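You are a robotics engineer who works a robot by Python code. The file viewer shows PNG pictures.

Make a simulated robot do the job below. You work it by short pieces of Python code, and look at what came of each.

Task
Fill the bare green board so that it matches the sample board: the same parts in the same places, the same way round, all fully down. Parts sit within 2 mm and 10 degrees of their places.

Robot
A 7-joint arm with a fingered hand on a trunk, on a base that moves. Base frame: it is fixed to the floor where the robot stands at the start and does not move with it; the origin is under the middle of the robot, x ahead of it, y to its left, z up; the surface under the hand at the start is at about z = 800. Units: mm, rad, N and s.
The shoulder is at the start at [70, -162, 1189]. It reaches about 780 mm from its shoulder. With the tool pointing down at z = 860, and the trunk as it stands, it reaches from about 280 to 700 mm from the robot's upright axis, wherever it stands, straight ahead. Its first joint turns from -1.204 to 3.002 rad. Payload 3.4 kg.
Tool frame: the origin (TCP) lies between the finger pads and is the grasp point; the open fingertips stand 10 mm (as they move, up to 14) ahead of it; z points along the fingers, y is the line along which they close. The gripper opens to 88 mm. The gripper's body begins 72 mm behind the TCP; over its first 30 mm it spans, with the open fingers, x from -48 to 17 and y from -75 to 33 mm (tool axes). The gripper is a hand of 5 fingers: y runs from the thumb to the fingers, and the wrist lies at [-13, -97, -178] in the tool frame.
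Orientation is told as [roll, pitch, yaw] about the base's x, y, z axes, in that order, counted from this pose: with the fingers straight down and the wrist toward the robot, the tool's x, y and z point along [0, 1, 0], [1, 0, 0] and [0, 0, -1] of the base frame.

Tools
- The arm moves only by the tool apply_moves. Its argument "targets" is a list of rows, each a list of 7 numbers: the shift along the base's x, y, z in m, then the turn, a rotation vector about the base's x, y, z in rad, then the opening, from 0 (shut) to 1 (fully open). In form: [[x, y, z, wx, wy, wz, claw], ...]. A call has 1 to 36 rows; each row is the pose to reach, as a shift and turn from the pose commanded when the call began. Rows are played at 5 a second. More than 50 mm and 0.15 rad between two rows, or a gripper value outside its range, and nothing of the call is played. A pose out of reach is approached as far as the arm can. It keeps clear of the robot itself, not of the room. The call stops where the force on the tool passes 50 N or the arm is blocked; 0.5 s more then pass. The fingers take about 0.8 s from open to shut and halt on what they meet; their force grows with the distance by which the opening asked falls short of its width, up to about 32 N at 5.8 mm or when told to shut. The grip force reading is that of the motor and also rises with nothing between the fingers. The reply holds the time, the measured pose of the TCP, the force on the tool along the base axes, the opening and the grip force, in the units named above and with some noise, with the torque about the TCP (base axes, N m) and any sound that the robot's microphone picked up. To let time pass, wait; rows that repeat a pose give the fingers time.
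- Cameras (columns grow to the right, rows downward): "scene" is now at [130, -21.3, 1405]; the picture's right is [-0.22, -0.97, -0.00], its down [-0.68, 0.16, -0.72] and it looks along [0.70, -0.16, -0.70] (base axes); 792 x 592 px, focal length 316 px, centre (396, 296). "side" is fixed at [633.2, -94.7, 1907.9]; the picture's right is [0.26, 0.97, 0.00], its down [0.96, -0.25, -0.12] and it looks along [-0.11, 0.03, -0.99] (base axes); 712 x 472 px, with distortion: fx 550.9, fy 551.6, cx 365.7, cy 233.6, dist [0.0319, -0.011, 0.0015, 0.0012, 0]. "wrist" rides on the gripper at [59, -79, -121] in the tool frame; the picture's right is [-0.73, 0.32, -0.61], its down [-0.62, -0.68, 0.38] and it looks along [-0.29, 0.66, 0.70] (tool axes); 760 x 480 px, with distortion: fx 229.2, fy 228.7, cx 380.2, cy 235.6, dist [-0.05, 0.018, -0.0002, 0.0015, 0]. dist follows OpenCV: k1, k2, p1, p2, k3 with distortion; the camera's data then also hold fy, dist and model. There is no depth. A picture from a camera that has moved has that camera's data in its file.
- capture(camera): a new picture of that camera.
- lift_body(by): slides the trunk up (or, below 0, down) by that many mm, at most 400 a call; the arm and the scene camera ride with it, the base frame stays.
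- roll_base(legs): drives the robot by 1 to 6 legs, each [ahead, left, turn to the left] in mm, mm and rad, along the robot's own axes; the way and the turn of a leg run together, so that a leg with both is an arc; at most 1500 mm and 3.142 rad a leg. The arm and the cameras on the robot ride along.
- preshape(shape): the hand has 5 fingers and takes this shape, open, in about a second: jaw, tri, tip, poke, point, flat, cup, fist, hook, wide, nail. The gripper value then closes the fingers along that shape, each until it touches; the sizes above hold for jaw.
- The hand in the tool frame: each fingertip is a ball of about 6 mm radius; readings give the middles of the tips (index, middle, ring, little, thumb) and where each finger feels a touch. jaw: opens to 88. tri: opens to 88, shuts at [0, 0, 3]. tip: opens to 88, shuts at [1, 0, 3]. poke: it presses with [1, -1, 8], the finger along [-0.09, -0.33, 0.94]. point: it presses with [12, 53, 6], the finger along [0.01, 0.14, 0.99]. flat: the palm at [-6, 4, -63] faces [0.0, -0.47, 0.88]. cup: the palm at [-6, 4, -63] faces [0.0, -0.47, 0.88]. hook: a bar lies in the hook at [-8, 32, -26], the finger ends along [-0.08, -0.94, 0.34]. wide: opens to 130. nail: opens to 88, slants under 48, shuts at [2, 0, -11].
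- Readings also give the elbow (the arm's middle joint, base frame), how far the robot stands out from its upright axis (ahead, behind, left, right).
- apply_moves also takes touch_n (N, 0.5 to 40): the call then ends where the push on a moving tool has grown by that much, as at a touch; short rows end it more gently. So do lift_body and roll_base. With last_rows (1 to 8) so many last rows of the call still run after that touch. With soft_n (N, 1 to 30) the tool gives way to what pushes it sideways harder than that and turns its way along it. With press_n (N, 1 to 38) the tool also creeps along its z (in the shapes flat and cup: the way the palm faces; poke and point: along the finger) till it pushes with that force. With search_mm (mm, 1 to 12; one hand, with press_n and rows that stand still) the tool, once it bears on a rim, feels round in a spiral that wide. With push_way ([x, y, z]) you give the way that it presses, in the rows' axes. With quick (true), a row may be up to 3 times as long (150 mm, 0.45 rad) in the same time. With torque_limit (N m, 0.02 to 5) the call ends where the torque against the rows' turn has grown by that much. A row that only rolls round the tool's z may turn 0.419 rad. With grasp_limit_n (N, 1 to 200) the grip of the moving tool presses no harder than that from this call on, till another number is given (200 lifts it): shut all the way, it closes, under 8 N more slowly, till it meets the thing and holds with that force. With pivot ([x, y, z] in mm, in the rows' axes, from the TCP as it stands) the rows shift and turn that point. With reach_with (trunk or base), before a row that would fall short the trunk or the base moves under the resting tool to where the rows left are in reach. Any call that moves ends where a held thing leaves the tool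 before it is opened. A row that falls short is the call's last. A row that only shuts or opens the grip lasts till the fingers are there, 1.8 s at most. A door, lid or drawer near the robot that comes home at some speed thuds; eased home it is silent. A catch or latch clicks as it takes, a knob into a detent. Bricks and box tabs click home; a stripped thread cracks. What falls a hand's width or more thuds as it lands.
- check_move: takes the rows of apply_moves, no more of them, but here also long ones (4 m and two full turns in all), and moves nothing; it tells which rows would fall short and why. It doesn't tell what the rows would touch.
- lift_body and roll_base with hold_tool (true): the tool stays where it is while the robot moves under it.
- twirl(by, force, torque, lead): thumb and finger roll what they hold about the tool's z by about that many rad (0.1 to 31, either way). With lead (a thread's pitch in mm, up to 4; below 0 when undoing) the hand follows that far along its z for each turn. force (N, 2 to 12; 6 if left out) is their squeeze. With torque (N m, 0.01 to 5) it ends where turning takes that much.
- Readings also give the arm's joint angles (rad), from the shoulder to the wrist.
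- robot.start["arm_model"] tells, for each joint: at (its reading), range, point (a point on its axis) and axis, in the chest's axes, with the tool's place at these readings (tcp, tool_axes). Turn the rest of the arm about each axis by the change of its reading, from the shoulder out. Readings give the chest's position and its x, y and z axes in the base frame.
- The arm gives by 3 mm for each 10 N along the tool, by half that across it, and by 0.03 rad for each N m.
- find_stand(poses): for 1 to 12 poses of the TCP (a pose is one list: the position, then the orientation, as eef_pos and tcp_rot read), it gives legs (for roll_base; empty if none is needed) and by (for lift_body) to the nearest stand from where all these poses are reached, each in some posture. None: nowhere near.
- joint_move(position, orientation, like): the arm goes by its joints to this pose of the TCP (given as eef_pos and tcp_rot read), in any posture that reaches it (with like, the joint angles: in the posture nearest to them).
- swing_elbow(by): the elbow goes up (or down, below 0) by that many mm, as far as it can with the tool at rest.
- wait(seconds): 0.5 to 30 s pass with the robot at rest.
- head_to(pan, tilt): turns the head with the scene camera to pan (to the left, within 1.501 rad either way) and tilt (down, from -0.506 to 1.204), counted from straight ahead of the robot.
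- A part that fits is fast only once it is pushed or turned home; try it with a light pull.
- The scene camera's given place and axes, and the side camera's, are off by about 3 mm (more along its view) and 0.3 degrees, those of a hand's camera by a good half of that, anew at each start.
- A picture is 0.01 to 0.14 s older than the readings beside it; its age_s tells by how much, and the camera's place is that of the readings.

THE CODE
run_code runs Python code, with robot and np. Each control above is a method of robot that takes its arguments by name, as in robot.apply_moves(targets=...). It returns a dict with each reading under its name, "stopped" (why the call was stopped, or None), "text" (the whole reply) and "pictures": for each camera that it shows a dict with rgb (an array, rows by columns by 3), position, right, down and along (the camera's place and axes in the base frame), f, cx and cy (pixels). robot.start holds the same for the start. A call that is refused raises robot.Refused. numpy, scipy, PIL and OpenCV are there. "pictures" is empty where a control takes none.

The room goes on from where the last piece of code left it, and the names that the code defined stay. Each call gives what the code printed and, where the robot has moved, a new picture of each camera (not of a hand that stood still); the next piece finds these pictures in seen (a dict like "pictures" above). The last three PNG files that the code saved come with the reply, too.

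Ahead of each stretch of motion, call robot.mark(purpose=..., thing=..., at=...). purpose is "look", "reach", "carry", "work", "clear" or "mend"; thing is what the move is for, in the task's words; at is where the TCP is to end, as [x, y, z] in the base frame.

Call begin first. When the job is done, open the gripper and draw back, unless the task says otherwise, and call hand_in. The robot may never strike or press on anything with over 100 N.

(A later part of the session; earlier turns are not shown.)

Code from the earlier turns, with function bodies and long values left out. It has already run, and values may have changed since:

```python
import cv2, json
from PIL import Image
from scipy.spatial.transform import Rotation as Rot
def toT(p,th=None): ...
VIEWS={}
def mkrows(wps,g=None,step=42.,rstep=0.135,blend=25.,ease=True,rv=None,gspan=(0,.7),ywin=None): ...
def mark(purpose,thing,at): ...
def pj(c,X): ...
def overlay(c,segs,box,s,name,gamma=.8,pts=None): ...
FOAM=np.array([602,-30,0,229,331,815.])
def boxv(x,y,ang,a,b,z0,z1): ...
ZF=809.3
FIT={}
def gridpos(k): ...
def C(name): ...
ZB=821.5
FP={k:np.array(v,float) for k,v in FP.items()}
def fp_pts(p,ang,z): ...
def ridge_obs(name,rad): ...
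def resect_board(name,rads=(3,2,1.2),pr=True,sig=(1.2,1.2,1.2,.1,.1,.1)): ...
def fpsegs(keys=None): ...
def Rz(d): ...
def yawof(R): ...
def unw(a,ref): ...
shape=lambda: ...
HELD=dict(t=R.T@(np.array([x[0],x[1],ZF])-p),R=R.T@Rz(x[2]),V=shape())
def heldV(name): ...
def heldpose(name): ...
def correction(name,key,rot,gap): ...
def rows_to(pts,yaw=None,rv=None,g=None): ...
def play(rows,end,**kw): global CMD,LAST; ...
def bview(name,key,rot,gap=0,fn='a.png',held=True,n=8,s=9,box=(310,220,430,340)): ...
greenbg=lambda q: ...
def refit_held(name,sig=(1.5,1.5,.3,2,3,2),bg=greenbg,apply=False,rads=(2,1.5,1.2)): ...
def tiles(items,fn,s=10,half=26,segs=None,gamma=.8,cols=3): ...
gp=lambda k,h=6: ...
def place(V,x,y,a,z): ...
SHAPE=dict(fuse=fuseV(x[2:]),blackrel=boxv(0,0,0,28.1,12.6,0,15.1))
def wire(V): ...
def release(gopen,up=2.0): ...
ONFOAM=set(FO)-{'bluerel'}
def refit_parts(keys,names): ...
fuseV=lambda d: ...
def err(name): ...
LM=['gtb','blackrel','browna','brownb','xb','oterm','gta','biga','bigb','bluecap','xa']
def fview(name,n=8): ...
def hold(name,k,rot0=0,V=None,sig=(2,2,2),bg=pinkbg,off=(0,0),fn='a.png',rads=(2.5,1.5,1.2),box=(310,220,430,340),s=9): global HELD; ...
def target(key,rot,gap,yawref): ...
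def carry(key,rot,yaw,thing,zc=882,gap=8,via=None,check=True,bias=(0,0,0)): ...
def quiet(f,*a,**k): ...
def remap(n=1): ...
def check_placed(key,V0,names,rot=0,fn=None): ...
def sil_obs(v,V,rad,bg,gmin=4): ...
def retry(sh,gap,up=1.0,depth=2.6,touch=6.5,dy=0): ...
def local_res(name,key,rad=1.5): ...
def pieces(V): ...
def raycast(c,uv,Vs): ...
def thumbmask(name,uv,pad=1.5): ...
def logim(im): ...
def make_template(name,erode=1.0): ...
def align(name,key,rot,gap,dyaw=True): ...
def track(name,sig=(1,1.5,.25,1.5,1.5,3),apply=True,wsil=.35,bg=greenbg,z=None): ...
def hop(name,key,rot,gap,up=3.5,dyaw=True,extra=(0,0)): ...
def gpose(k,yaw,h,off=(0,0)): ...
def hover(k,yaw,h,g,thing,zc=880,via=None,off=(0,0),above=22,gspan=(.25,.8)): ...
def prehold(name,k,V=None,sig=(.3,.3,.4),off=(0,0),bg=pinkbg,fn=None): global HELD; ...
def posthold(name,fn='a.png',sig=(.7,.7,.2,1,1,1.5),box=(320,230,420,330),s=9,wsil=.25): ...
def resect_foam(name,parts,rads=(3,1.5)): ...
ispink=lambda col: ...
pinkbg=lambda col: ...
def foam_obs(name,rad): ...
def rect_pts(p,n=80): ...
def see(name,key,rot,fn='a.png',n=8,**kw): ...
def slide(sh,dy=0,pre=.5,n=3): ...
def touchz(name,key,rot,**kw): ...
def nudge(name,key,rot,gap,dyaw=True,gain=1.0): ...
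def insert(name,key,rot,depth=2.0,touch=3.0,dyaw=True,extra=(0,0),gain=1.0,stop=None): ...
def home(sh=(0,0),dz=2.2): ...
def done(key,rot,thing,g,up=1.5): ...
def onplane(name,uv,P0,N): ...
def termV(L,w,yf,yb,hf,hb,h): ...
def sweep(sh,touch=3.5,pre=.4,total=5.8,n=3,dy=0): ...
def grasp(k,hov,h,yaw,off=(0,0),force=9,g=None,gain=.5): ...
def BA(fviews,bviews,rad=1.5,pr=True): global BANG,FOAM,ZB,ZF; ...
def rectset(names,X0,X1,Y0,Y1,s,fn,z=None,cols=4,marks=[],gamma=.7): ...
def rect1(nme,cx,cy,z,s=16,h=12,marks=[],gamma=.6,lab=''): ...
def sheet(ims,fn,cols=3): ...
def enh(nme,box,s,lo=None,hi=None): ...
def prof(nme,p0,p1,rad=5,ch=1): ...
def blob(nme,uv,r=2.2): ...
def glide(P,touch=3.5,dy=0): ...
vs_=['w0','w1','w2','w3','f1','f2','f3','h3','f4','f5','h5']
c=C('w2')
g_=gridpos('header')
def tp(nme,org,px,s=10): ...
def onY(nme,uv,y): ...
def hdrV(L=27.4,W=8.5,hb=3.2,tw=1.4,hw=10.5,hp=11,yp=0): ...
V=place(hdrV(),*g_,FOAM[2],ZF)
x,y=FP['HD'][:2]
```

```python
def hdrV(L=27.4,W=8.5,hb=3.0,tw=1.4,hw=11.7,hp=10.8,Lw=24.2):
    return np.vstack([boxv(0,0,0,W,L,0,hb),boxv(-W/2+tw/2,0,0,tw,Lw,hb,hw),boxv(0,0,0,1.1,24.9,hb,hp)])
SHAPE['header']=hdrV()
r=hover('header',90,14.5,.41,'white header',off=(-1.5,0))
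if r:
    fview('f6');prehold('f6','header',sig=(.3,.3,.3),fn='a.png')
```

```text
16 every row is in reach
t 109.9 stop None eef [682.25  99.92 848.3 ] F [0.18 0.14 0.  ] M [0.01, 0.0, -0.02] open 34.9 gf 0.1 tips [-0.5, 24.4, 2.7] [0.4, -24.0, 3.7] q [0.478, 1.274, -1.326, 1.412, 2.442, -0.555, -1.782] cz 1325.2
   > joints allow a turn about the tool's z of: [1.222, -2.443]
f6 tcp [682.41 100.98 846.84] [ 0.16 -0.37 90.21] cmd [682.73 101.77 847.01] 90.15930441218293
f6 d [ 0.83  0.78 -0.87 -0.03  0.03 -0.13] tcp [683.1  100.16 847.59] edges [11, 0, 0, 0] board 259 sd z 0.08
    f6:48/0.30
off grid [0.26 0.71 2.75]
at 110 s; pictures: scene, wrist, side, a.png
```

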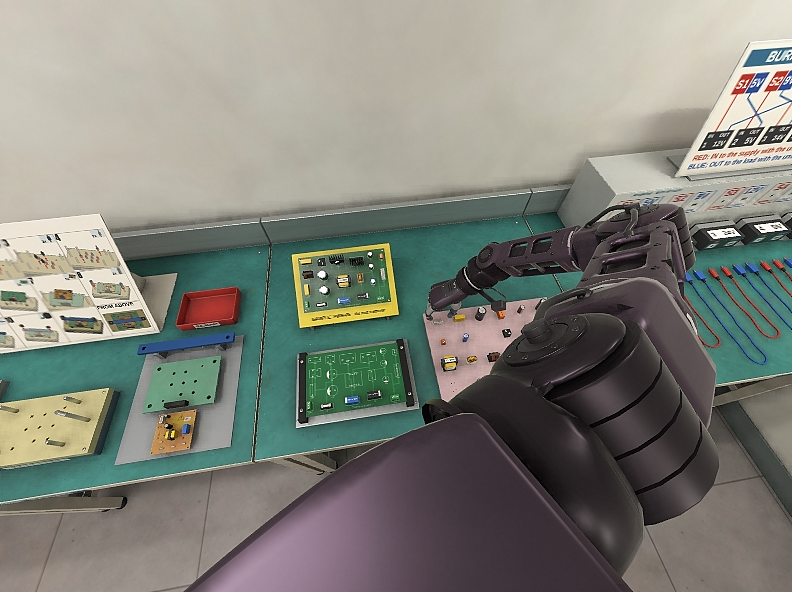

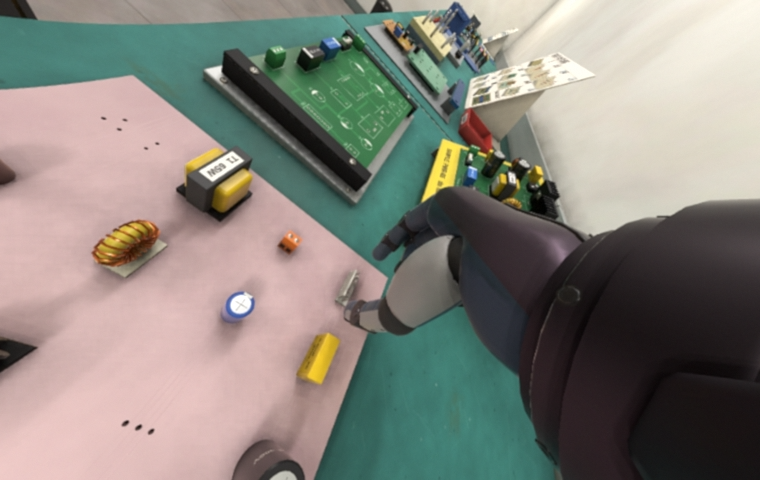

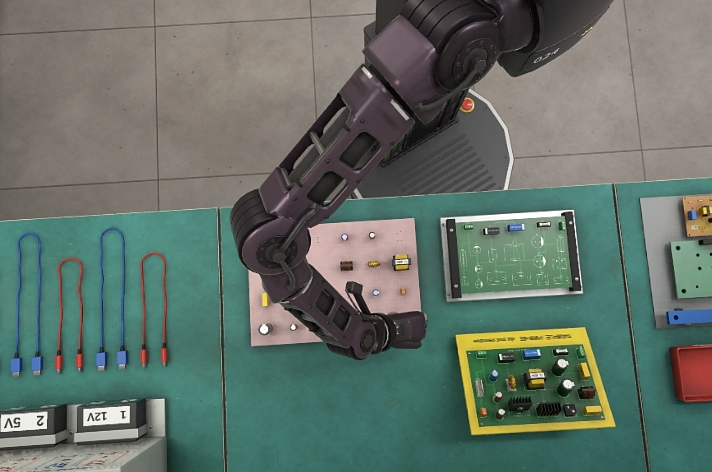

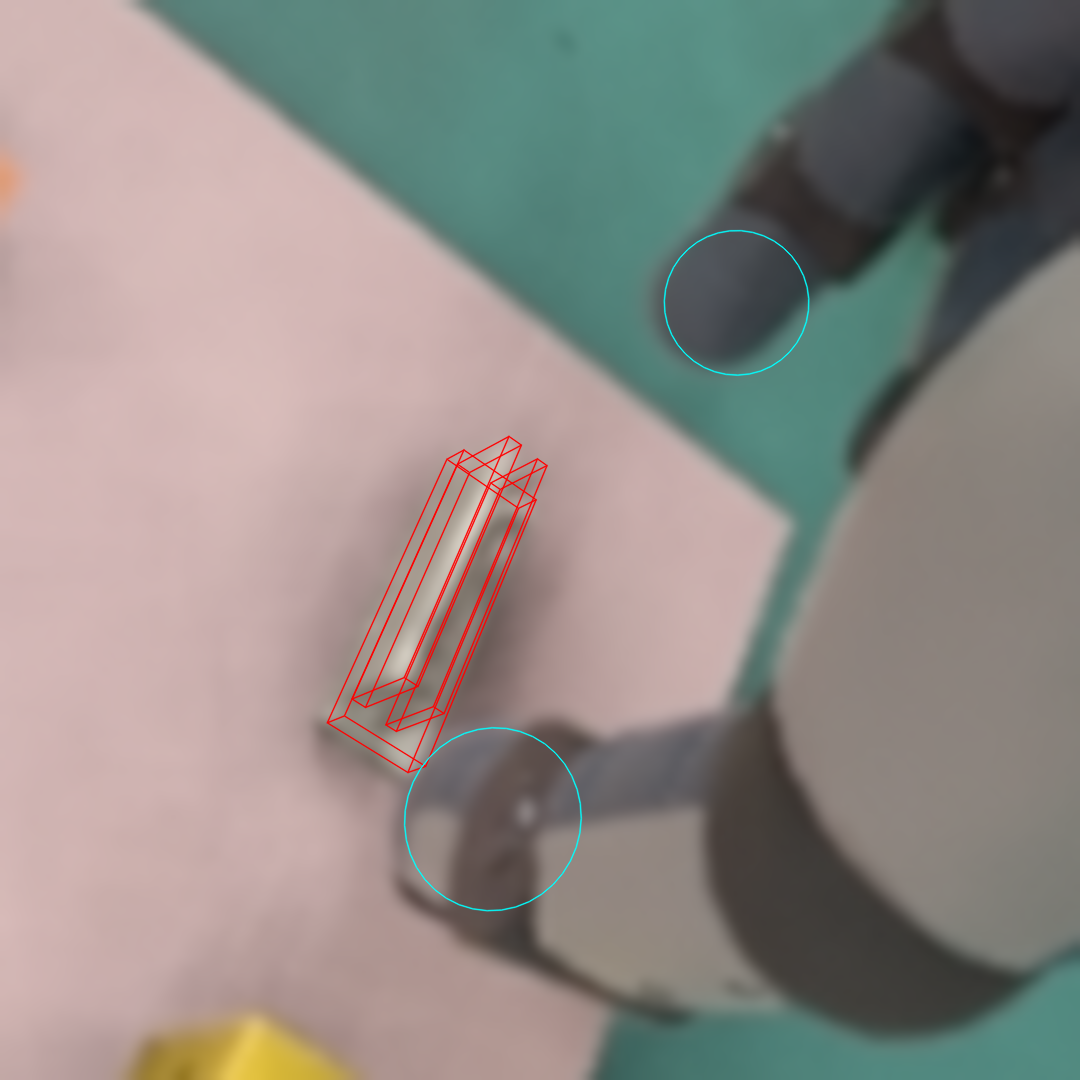

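```python
print(LM,ONFOAM)
g_=gridpos('header');V=place(SHAPE['header'],*g_,FOAM[2],ZF)
def holes(k,pts):
    return [np.array([[*(gridpos(k)+p+[1.2*np.cos(t),1.2*np.sin(t)]),ZF] for t in np.linspace(0,6.3,13)]) for p in np.array(pts,float)]
tiles([('f6',[[*g_,ZF+5]]),('f6',[[*g_,ZF+5]]),('f6',[[*gridpos('xa'),ZF+9]]),('f6',[[*gridpos('oterm'),ZF+5]]),('f6',[[*gridpos('bluecap'),ZF+12]]),('f6',[[*gridpos('gta'),ZF]])],'a.png',s=9,half=28,gamma=1.3,
      segs=[[],wire(V),wire(FIT['xa'][1]),wire(place(SHAPE['oterm'],*gridpos('oterm'),FOAM[2],ZF)),wire(FIT['bluecap'][1]),holes('gta',[(-5,0),(0,0),(5,0)])])
```

```text
['gtb', 'blackrel', 'browna', 'brownb', 'xb', 'oterm', 'gta', 'biga', 'bigb', 'bluecap', 'xa'] {'bigb', 'bridge', 'biga', 'hsb', 'xb', 'header', 'trafo', 'browna', 'choke', 'oterm', 'bluecap', 'brownb', 'xa', 'hsa', 'toroid'}
at 110 s; pictures: a.png
```

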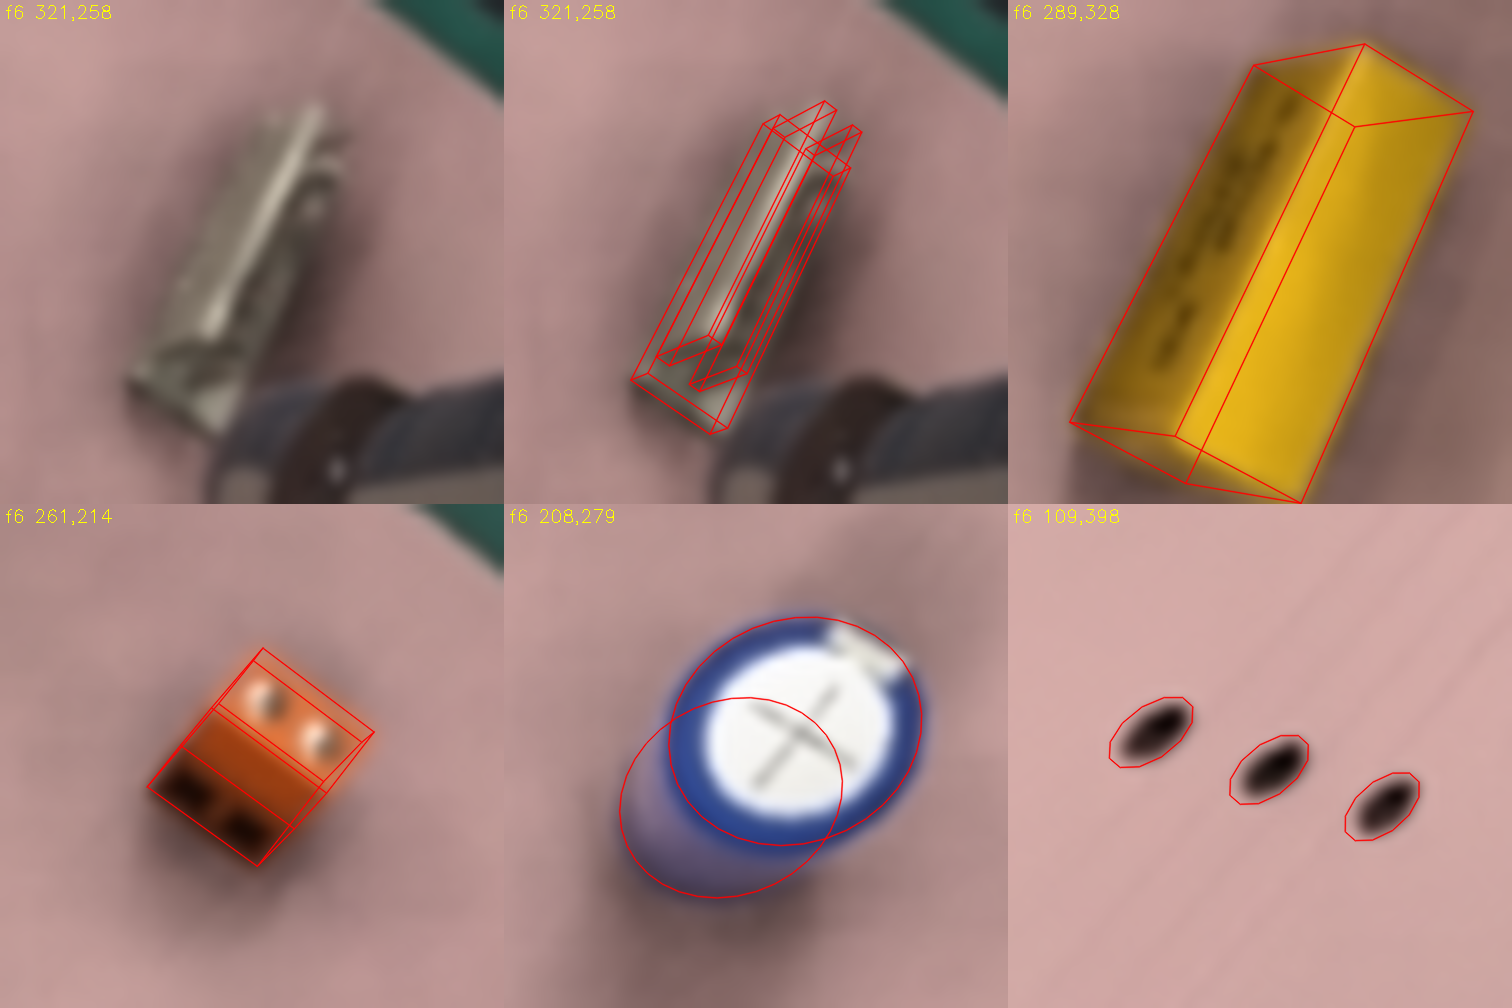

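```python
def hdrV(L=27.6,W=8.5,hb=3.0,tw=1.2,hw=11.4,hp=10.8,Lw=24.2):
    return np.vstack([boxv(0,0,0,W,L,0,hb),boxv(-W/2+tw/2-.15,0,0,tw,Lw,hb,hw),boxv(0,0,0,1.1,24.9,hb,hp)])
SHAPE['header']=hdrV()
prehold('f6','header',sig=(.02,.02,.02))
r=grasp('header','f6',14.5,90,off=(-1.5,0),force=8) if False else None
T=gpose('header',90,14.5,(-1.5,0));print(T,HELD['world'],gridpos('header'))
def grasp(k,hov,h,yaw,off=(0,0),force=9,g=None,gain=.5,cen=(0,0)):
    "cen: where the model's origin lies from the grid point; off: where the pinch goes from the grid point"
    T=gpose(k,yaw,h,off);T[:2]+=HELD['world'][:2]-gridpos(k)-cen;e=err(hov);a=T-gain*e;print('hover err',e,'aim',a)
    rows,end=mkrows([a],g,step=9,gspan=(0,.5));rows+=[rows[-1][:6]+[0.]]*2;end['g']=0.
    t=robot.check_move(targets=rows)['text'].split('\n')[0]
    if 'every row' not in t:print(t);return None
    return play(rows,end,grasp_limit_n=force)
r=grasp('header','f6',14.5,90,off=(-1.5,0),force=8)
fview('h6');posthold('h6',wsil=0)
```

```text
f6:39/0.58
off grid [0.01 0.01 0.  ]
[682.73 101.77 825.01  90.16] [683.94 102.98   0.16] [683.93 102.97]
hover err [ 0.37 -1.61  0.57 -0.01] aim [682.56 102.59 824.73  90.16]
t 112.6 stop None eef [681.4 102.1 824.7] F [ 0.37 -0.33  0.2 ] M [0.01, 0.03, -0.01] open 23.9 gf 8.1 tips [1.1, 18.0, 2.9] [0.3, -17.8, 1.0] q [0.496, 1.213, -1.377, 1.328, 2.508, -0.55, -1.864] cz 1323.0
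   > mean force: [-0.28, 0.22, 0.02]
   > touch: [[1.4, 15.1, 2.8], -, -, -, [0.1, -12.7, 1.8]]
   > joints allow a turn about the tool's z of: [1.222, -2.269]
h6 tcp [681.6 102.2 825.4] [ 0.07 -0.27 90.22] cmd [682.56 102.59 824.73] 90.16440726645965
h6 d [ 0.23  1.16  0.92 -0.04  0.03 -0.05] tcp [682.61 102.15 824.41] edges [8, 0, 0, 0] board 251 sd z 0.07
h6 track [ 0.2   0.07  0.01  0.14 -1.13 -0.71] sd [0.13 0.18 0.19 0.87 0.81 0.75] res 0.055 base shift [ 0.03  0.07 -0.02]
in tool [-1.33  0.83 13.89]
at 113 s; pictures: scene, wrist, side, a.png
```

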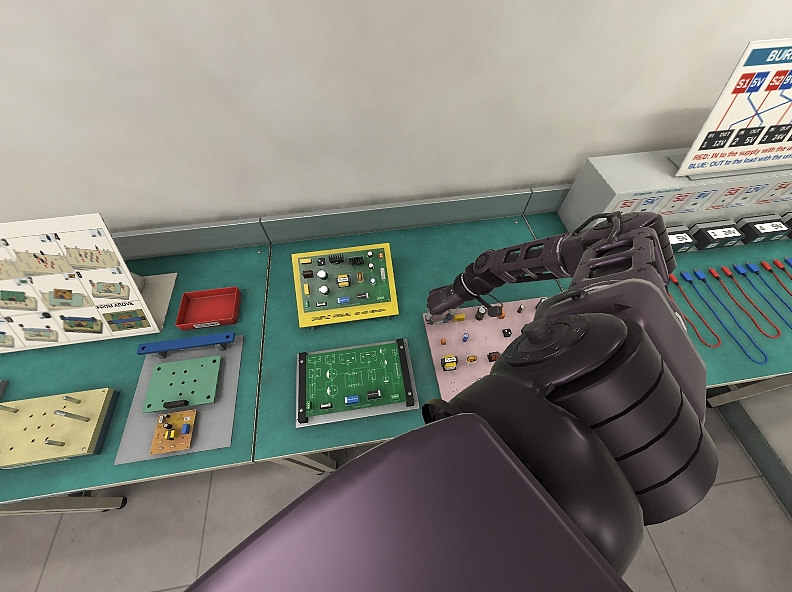

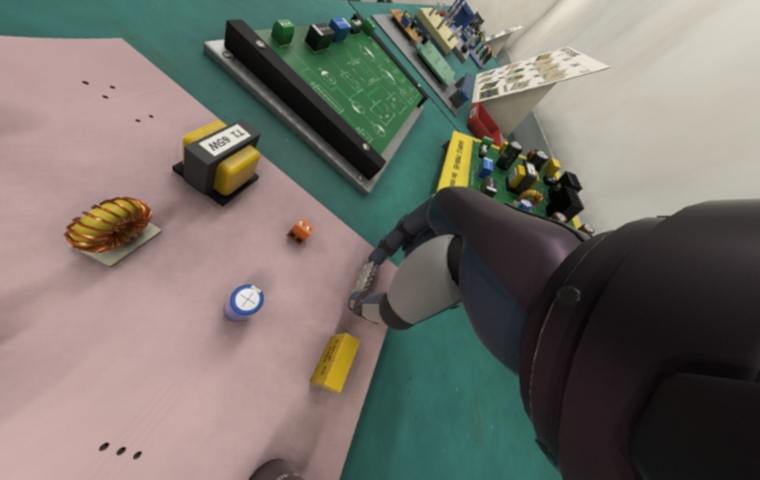

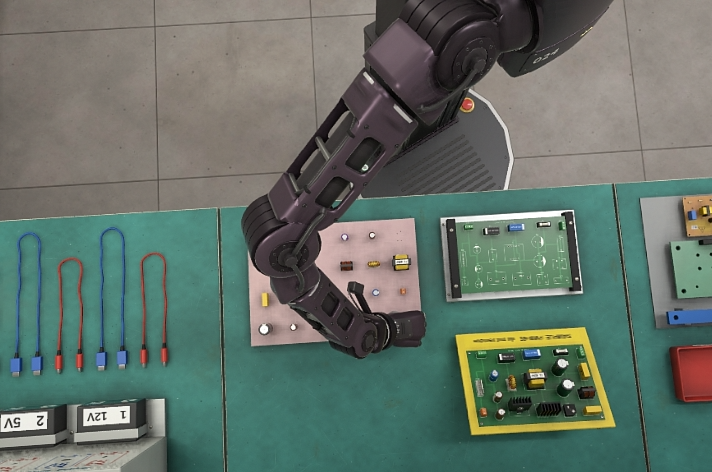

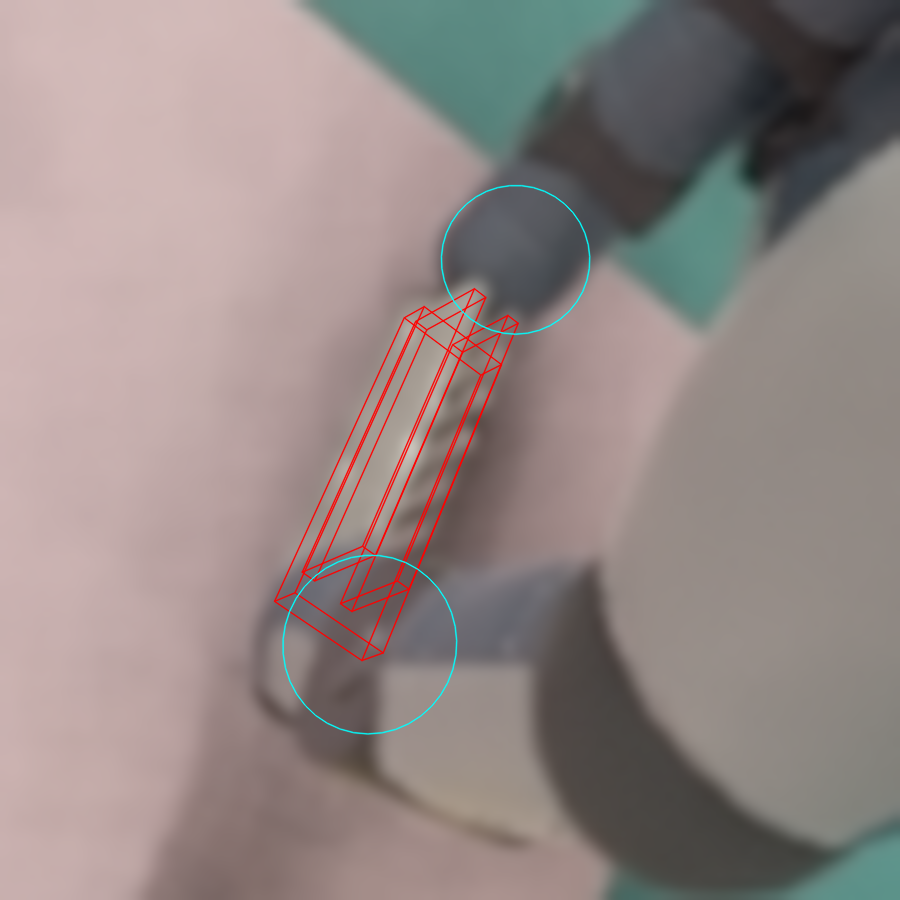

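```python
r=carry('HD',-90,0,'white header',gap=6.8,zc=872)
if r: see('b32','HD',-90,wsil=0.15)
```

```text
18 every row is in reach
t 118.2 stop None eef [571.21 226.93 843.7 ] F [0.69 0.14 0.5 ] M [-0.03, -0.01, 0.0] open 23.6 gf 8.1 tips [-0.3, 18.5, 2.9] [0.3, -17.8, 2.4] q [-0.471, 0.201, -0.185, 2.108, -0.379, -1.154, 0.86] cz 1323.1
   > touch: [[-0.5, 15.5, 3.6], -, -, -, [-0.5, -12.9, 1.8]]
   > joints allow a turn about the tool's z of: [0.175, -5.411]
b32 tcp [571.14 227.09 842.98] [ 0.35  0.12 -0.34] cmd [571.42 225.73 844.72] -0.5074556880776129
b32 d [-0.11  0.76 -0.28  0.   -0.09  0.03] n 343 med 0.058 tcp [570.48 226.6  842.95]
b32 track [ 0.34 -1.76  0.06  0.69  0.5   3.61] sd [0.13 0.18 0.25 0.94 0.92 0.57] res 0.051 base shift [ 0.38 -1.96  0.08]
b32 base off [-2.91  1.33  4.96] turn needed (deg) [ 0.48 -1.24  3.45]
arm err [-0.94  0.87 -1.77  0.15]
at 118 s; pictures: scene, wrist, side, a.png
```

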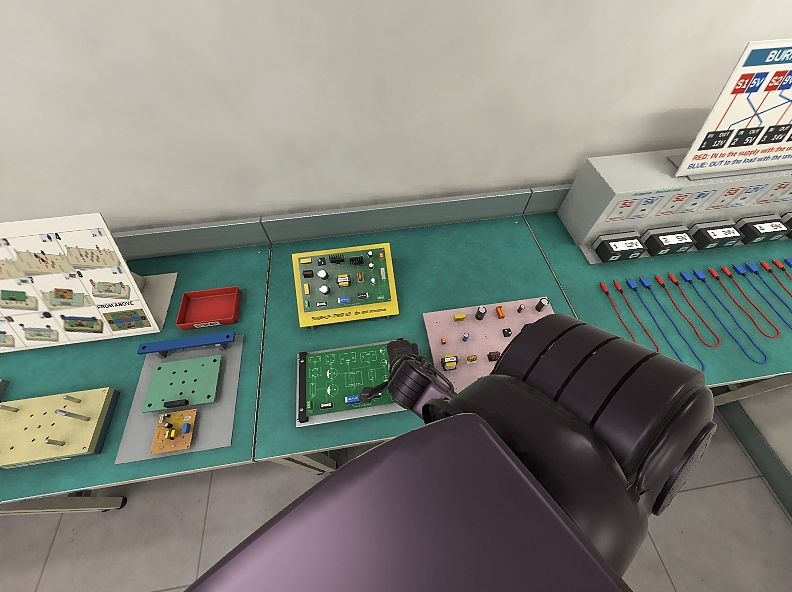

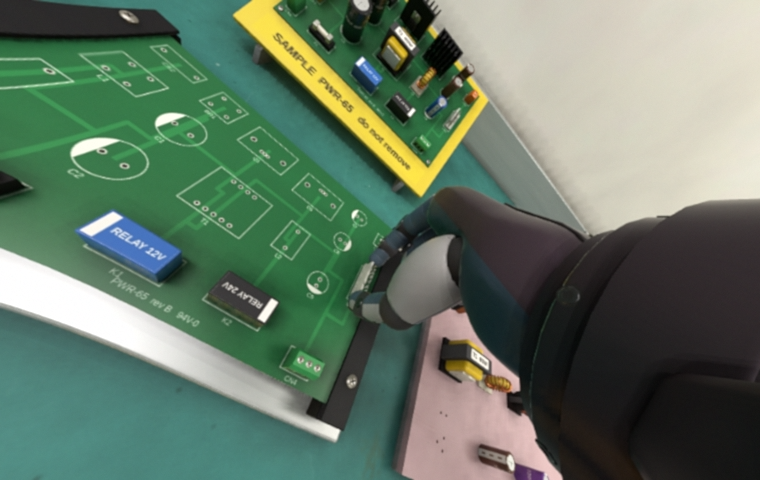

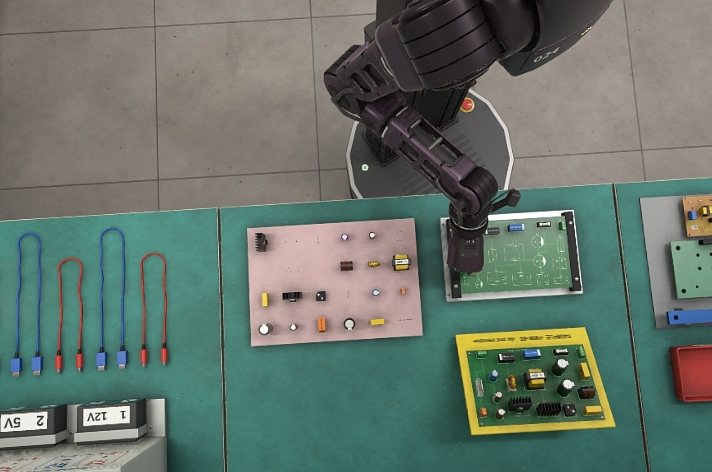

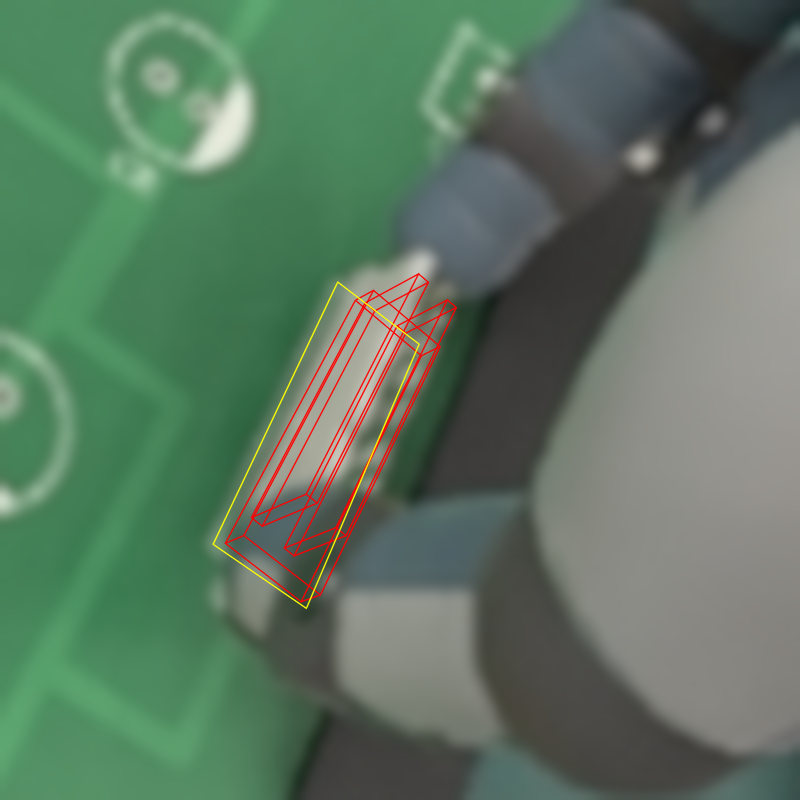

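```python
HELD['t']=HELD['t0'].copy();HELD['R']=HELD['R0'].copy()
def enh(nme,box,s,segs=[],lo=None,hi=None,gamma=.9):
    c=dict(C(nme));x0,y0,x1,y1=box;sub=c['rgb'][y0:y1,x0:x1]
    lo=np.percentile(sub,1) if lo is None else lo;hi=np.percentile(sub,99.7) if hi is None else hi
    c['rgb']=(c['rgb']-lo)/(hi-lo)*255;im=overlay(c,segs,box,s,None,gamma);cv2.putText(im,nme,(4,16),0,.55,(255,255,0),1);return im
box=(344,254,386,304)
sheet([enh('h6',box,12),enh('b32',box,12),enh('h6',box,12,wire(heldV('h6'))),enh('b32',box,12,wire(heldV('b32')))],'a.png',2)
correction('b32','HD',-90,0)
```

```text
b32 base off [-0.95  0.94  5.03] turn needed (deg) [ 1.   -0.5  -0.14]
at 118 s; pictures: a.png
```

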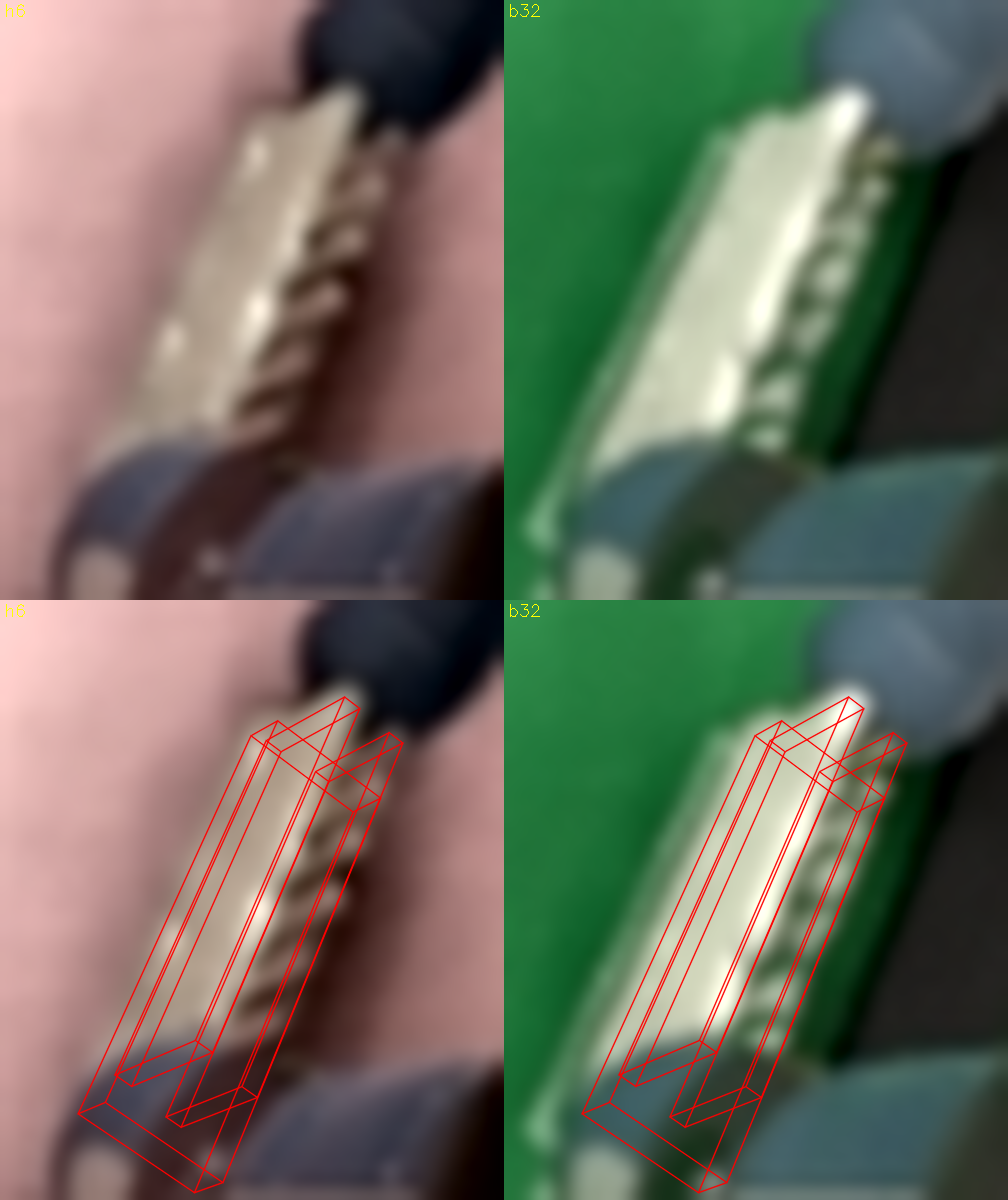

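```python
HELD['t']=HELD['t0']+[0.05,.25,0];HELD['R']=Rot.from_rotvec(np.radians([0,0,.5])).as_matrix()@HELD['R0'];make_template('b32');VIEWS['b32']['held']=heldV('b32')
nudge('b32','HD',-90,4.8)
see('b33','HD',-90,wsil=0)
```

```text
pins off [-0.73  0.93  5.03] shift [ 0.73 -0.93] 0
t 118.8 stop None eef [572.25 225.3  842.5 ] F [ 0.06 -0.29 -0.2 ] M [-0.04, 0.02, 0.0] open 23.6 gf 8.5 tips [-0.3, 18.5, 2.9] [0.3, -17.8, 2.4] q [-0.473, 0.206, -0.182, 2.11, -0.372, -1.152, 0.86] cz 1323.1
   > touch: [[0.4, 14.8, 3.3], -, -, -, [0.5, -13.2, 1.6]]
   > joints allow a turn about the tool's z of: [0.175, -5.411]
b33 tcp [572.83 224.4  842.75] [ 0.22  0.16 -0.45] cmd [572.15 224.79 844.49] -0.5074556880776129
b33 d [-0.97  0.41 -1.11 -0.12  0.01 -0.01] n 350 med 0.055 tcp [571.76 225.39 842.84]
b33 track [-0.02  0.01  0.07  0.24 -0.36 -0.05] sd [0.07 0.09 0.15 0.27 0.21 0.16] res 0.01 base shift [-0.08 -0.03  0.07]
b33 base off [ 0.55 -0.3   4.85] turn needed (deg) [ 1.37 -0.75  0.32]
arm err [-0.39  0.6  -1.65  0.14]
at 119 s; pictures: scene, wrist, side, a.png
```

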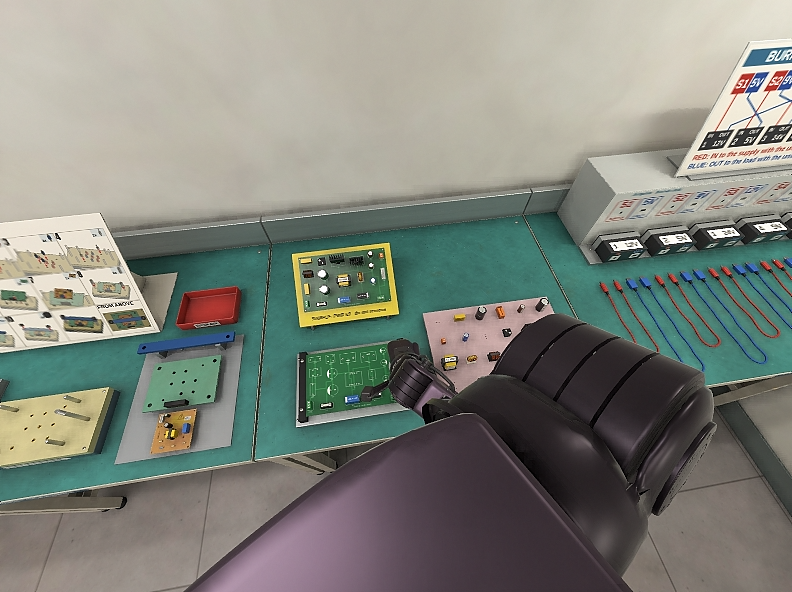

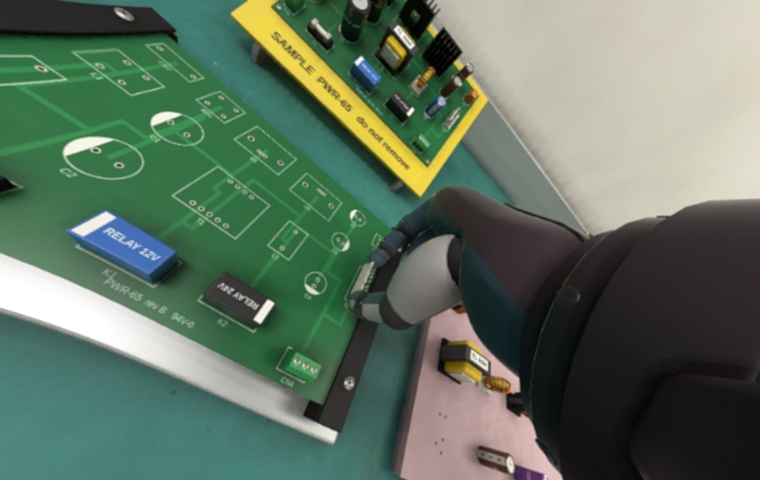

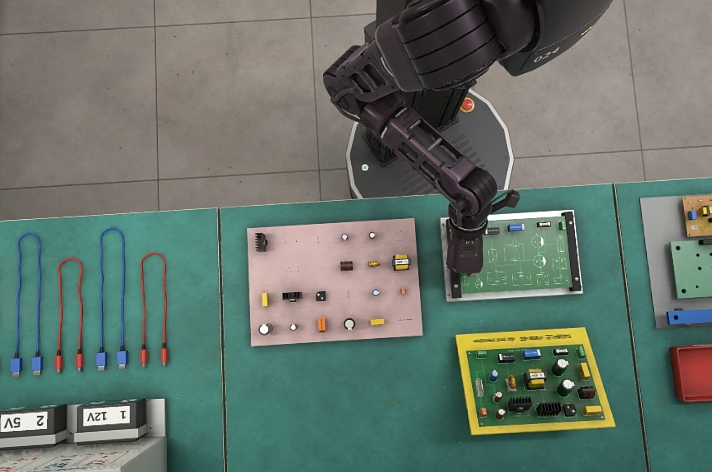

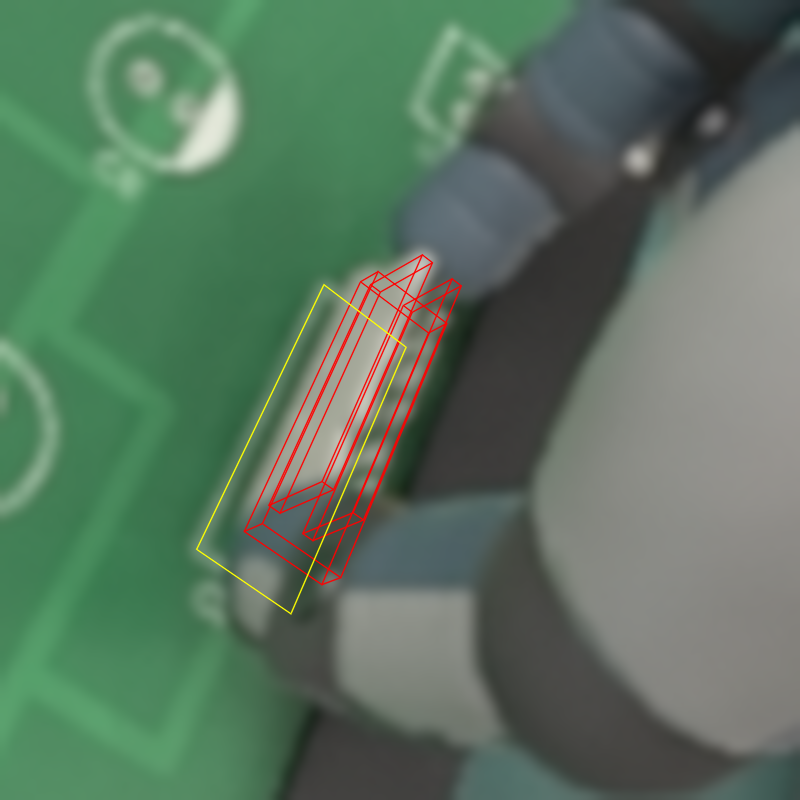

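```python
mark('work','white header',(*FP['HD'][:2],838))
glide([(-.2,.05,-.5),(-.45,.05,-1.0),(-.8,.05,-1.4),(-1.1,.05,-1.9),(-1.1,.05,-2.8),(-.9,0,-3.9),(-.7,0,-5),(-.7,0,-6.4)],touch=4)
see('b34','HD',-90,wsil=0)
```

```text
t 120.6 stop None eef [570.95 225.14 838.1 ] F [-0.22  0.57  0.2 ] M [-0.01, 0.0, 0.02] open 23.6 gf 8.0 tips [-0.3, 18.5, 2.9] [0.3, -17.8, 2.4] q [-0.475, 0.202, -0.182, 2.093, -0.379, -1.134, 0.866] cz 1323.1
   > touch: [[0.4, 14.8, 3.5], -, -, -, [0.8, -12.4, 2.8]]
   > joints allow a turn about the tool's z of: [0.175, -5.411]
b34 tcp [572.59 223.78 837.62] [ 0.32  0.18 -0.27] cmd [571.45 224.79 838.09] -0.5074556880776129
b34 d [-1.09 -0.09 -1.84  0.01 -0.13 -0.03] n 340 med 0.063 tcp [571.18 224.89 838.47]
b34 track [-0.01 -0.    0.04  0.51 -0.35  0.16] sd [0.1  0.14 0.21 0.37 0.31 0.21] res 0.016 base shift [-0.07 -0.09  0.04]
b34 base off [-0.09 -0.8   0.5 ] turn needed (deg) [ 1.37 -1.05  0.5 ]
arm err [-0.27  0.1   0.38  0.16]
at 121 s; pictures: scene, wrist, side, a.png
```

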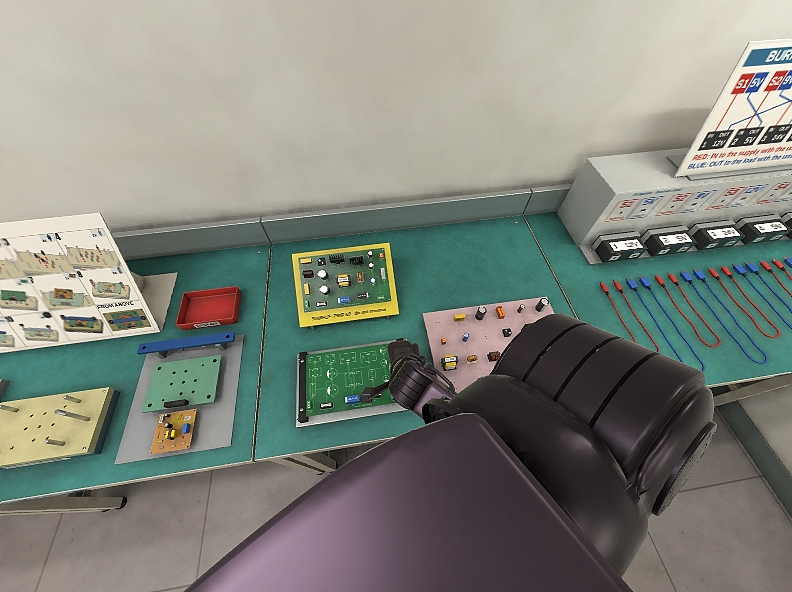

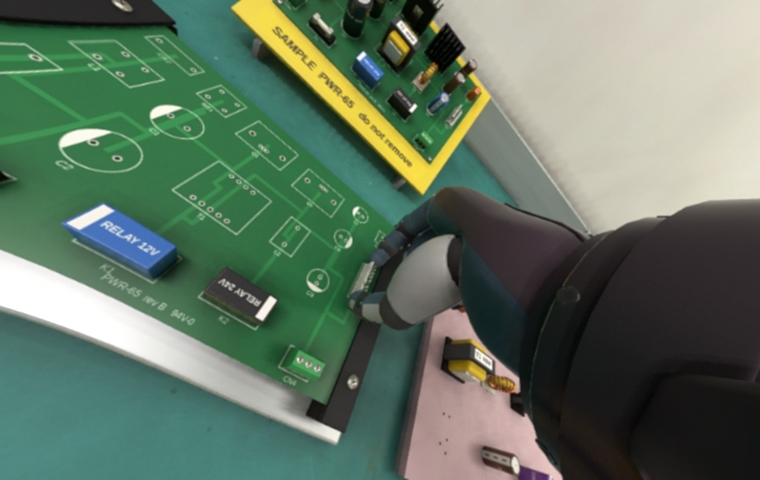

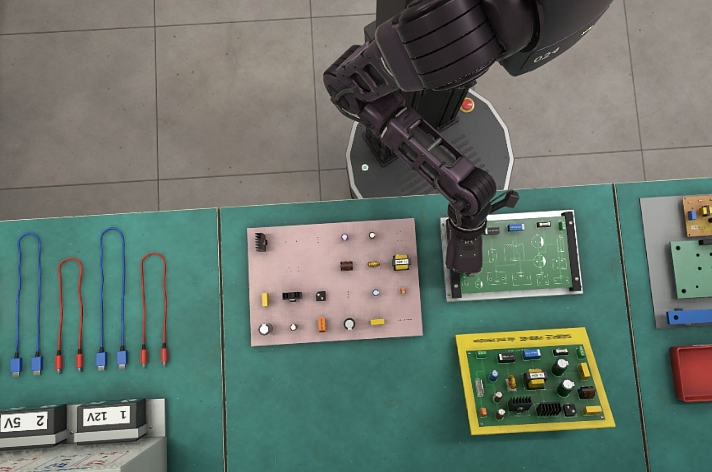

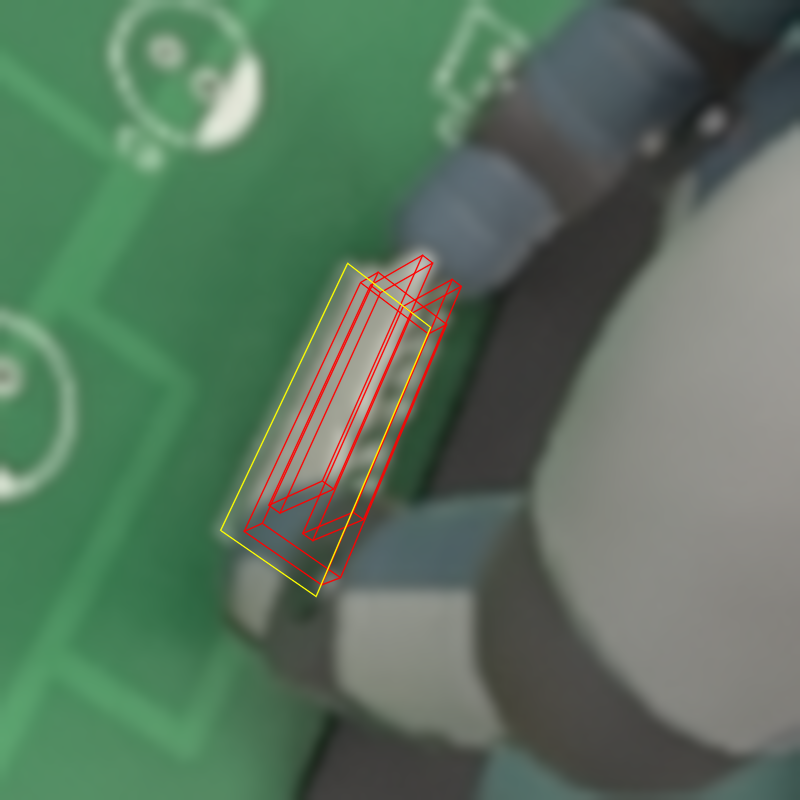

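```python
r=home((0,.3),2.0)
see('b35','HD',-90,wsil=0)
if r['ft_force'][2]>2.5 and heldpose('b35')[0][2]-ZB<.4: done('HD',-90,'white header',.40,up=1.5)
```

```text
t 121.5 stop None eef [571.5  223.41 836.7 ] F [-0.49  0.41  3.6 ] M [-0.01, -0.02, -0.01] open 23.3 gf 8.2 tips [-0.3, 18.5, 2.9] [0.3, -17.8, 2.4] q [-0.475, 0.201, -0.182, 2.086, -0.38, -1.127, 0.867] cz 1323.1
   > touch: [[-0.5, 15.1, 3.1], -, -, -, [0.0, -13.6, 1.7]]
   > joints allow a turn about the tool's z of: [0.175, -5.411]
b35 tcp [571.13 223.98 837.01] [ 0.33  0.04 -0.32] cmd [571.45 225.09 836.09] -0.5074556880776129
b35 d [-0.68 -0.82 -0.44  0.01 -0.06  0.01] n 334 med 0.062 tcp [571.21 224.98 837.31]
b35 track [-0.18  0.21  0.01  0.01 -0.08  0.41] sd [0.12 0.17 0.25 0.83 0.66 0.51] res 0.041 base shift [-0.2   0.19  0.01]
b35 base off [ 0.24 -0.83 -0.63] turn needed (deg) [ 1.06 -0.47  0.75]
arm err [-0.23 -0.11  1.21  0.16]
t 122.1 stop None eef [571.42 223.3  837.  ] F [-0.16 -0.24  0.7 ] M [0.02, -0.02, 0.0] open 29.9 gf 0.0 tips [0.0, 20.6, 2.9] [0.6, -21.0, 1.7] q [-0.475, 0.201, -0.182, 2.089, -0.379, -1.131, 0.866] cz 1323.0
   > joints allow a turn about the tool's z of: [0.175, -5.411]
at 122 s; pictures: scene, wrist, side, a.png
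```

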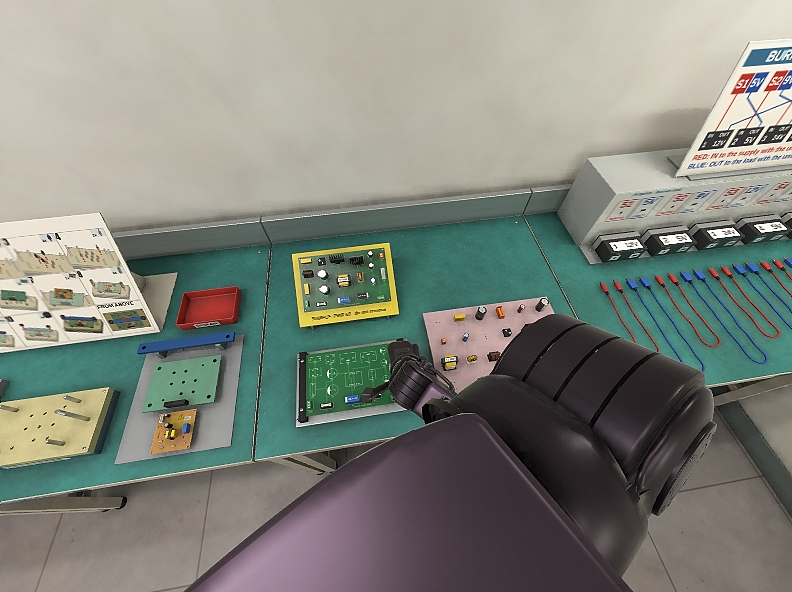

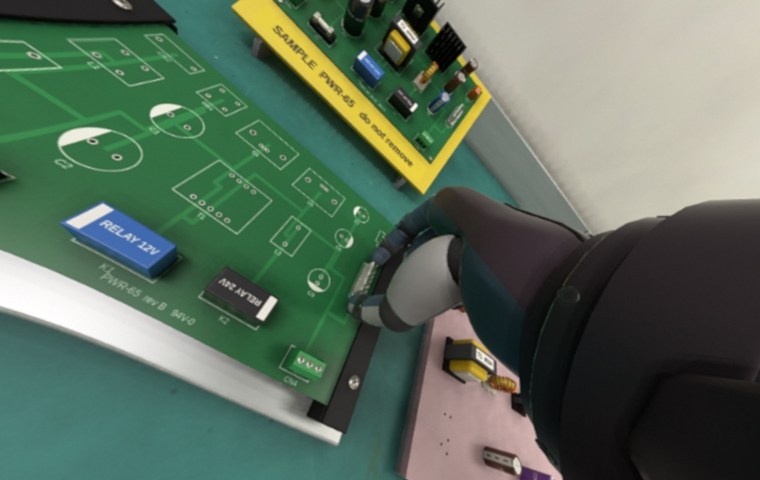

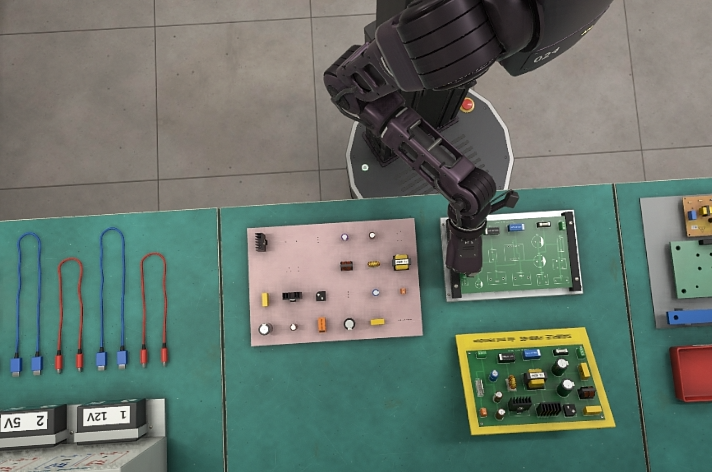

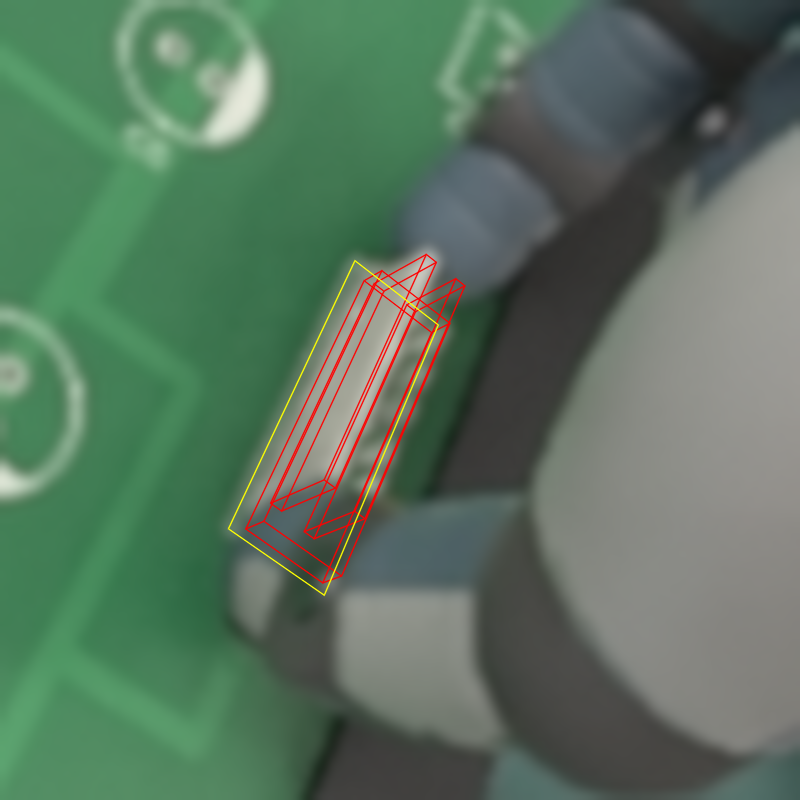

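```python
print(SHAPE['oterm'])
r=hover('oterm',0,13.5,.22,'orange terminal',zc=872,gspan=(.35,.85))
if r:
    fview('f7');prehold('f7','oterm',sig=(.2,.2,.3),fn='a.png')
```

```text
[[-5.2  -4.8   0.  ]
 [-5.2   4.8   0.  ]
 [-5.2   4.8   8.7 ]
 [-5.2   3.35 13.5 ]
 [-5.2  -3.35 13.5 ]
 [-5.2  -4.8   8.7 ]
 [ 5.2  -4.8   0.  ]
 [ 5.2   4.8   0.  ]
 [ 5.2   4.8   8.7 ]
 [ 5.2   3.35 13.5 ]
 [ 5.2  -3.35 13.5 ]
 [ 5.2  -4.8   8.7 ]]
7 every row is in reach
t 124.0 stop None eef [624.33 101.91 845.  ] F [0.33 0.37 0.2 ] M [-0.01, -0.04, 0.0] open 18.0 gf 0.0 tips [0.4, 16.3, 4.2] [-0.6, -16.5, 2.7] q [-0.592, 0.503, 0.093, 2.033, 0.009, -0.944, 0.82] cz 1323.5
   > joints allow a turn about the tool's z of: [1.047, -1.047]
f7 tcp [624.02 101.7  844.87] [-0.02  0.04  0.34] cmd [626.53 102.51 846.01] 0.15930441218293276
f7 d [-0.29  0.31  1.43  0.07 -0.04 -0.1 ] tcp [624.52 101.16 843.57] edges [0, 0, 0, 0] board 0 sd z 0.59
    f7:52/0.15
off grid [-0.06 -0.37  0.03]
at 124 s; pictures: scene, wrist, side, a.png
```

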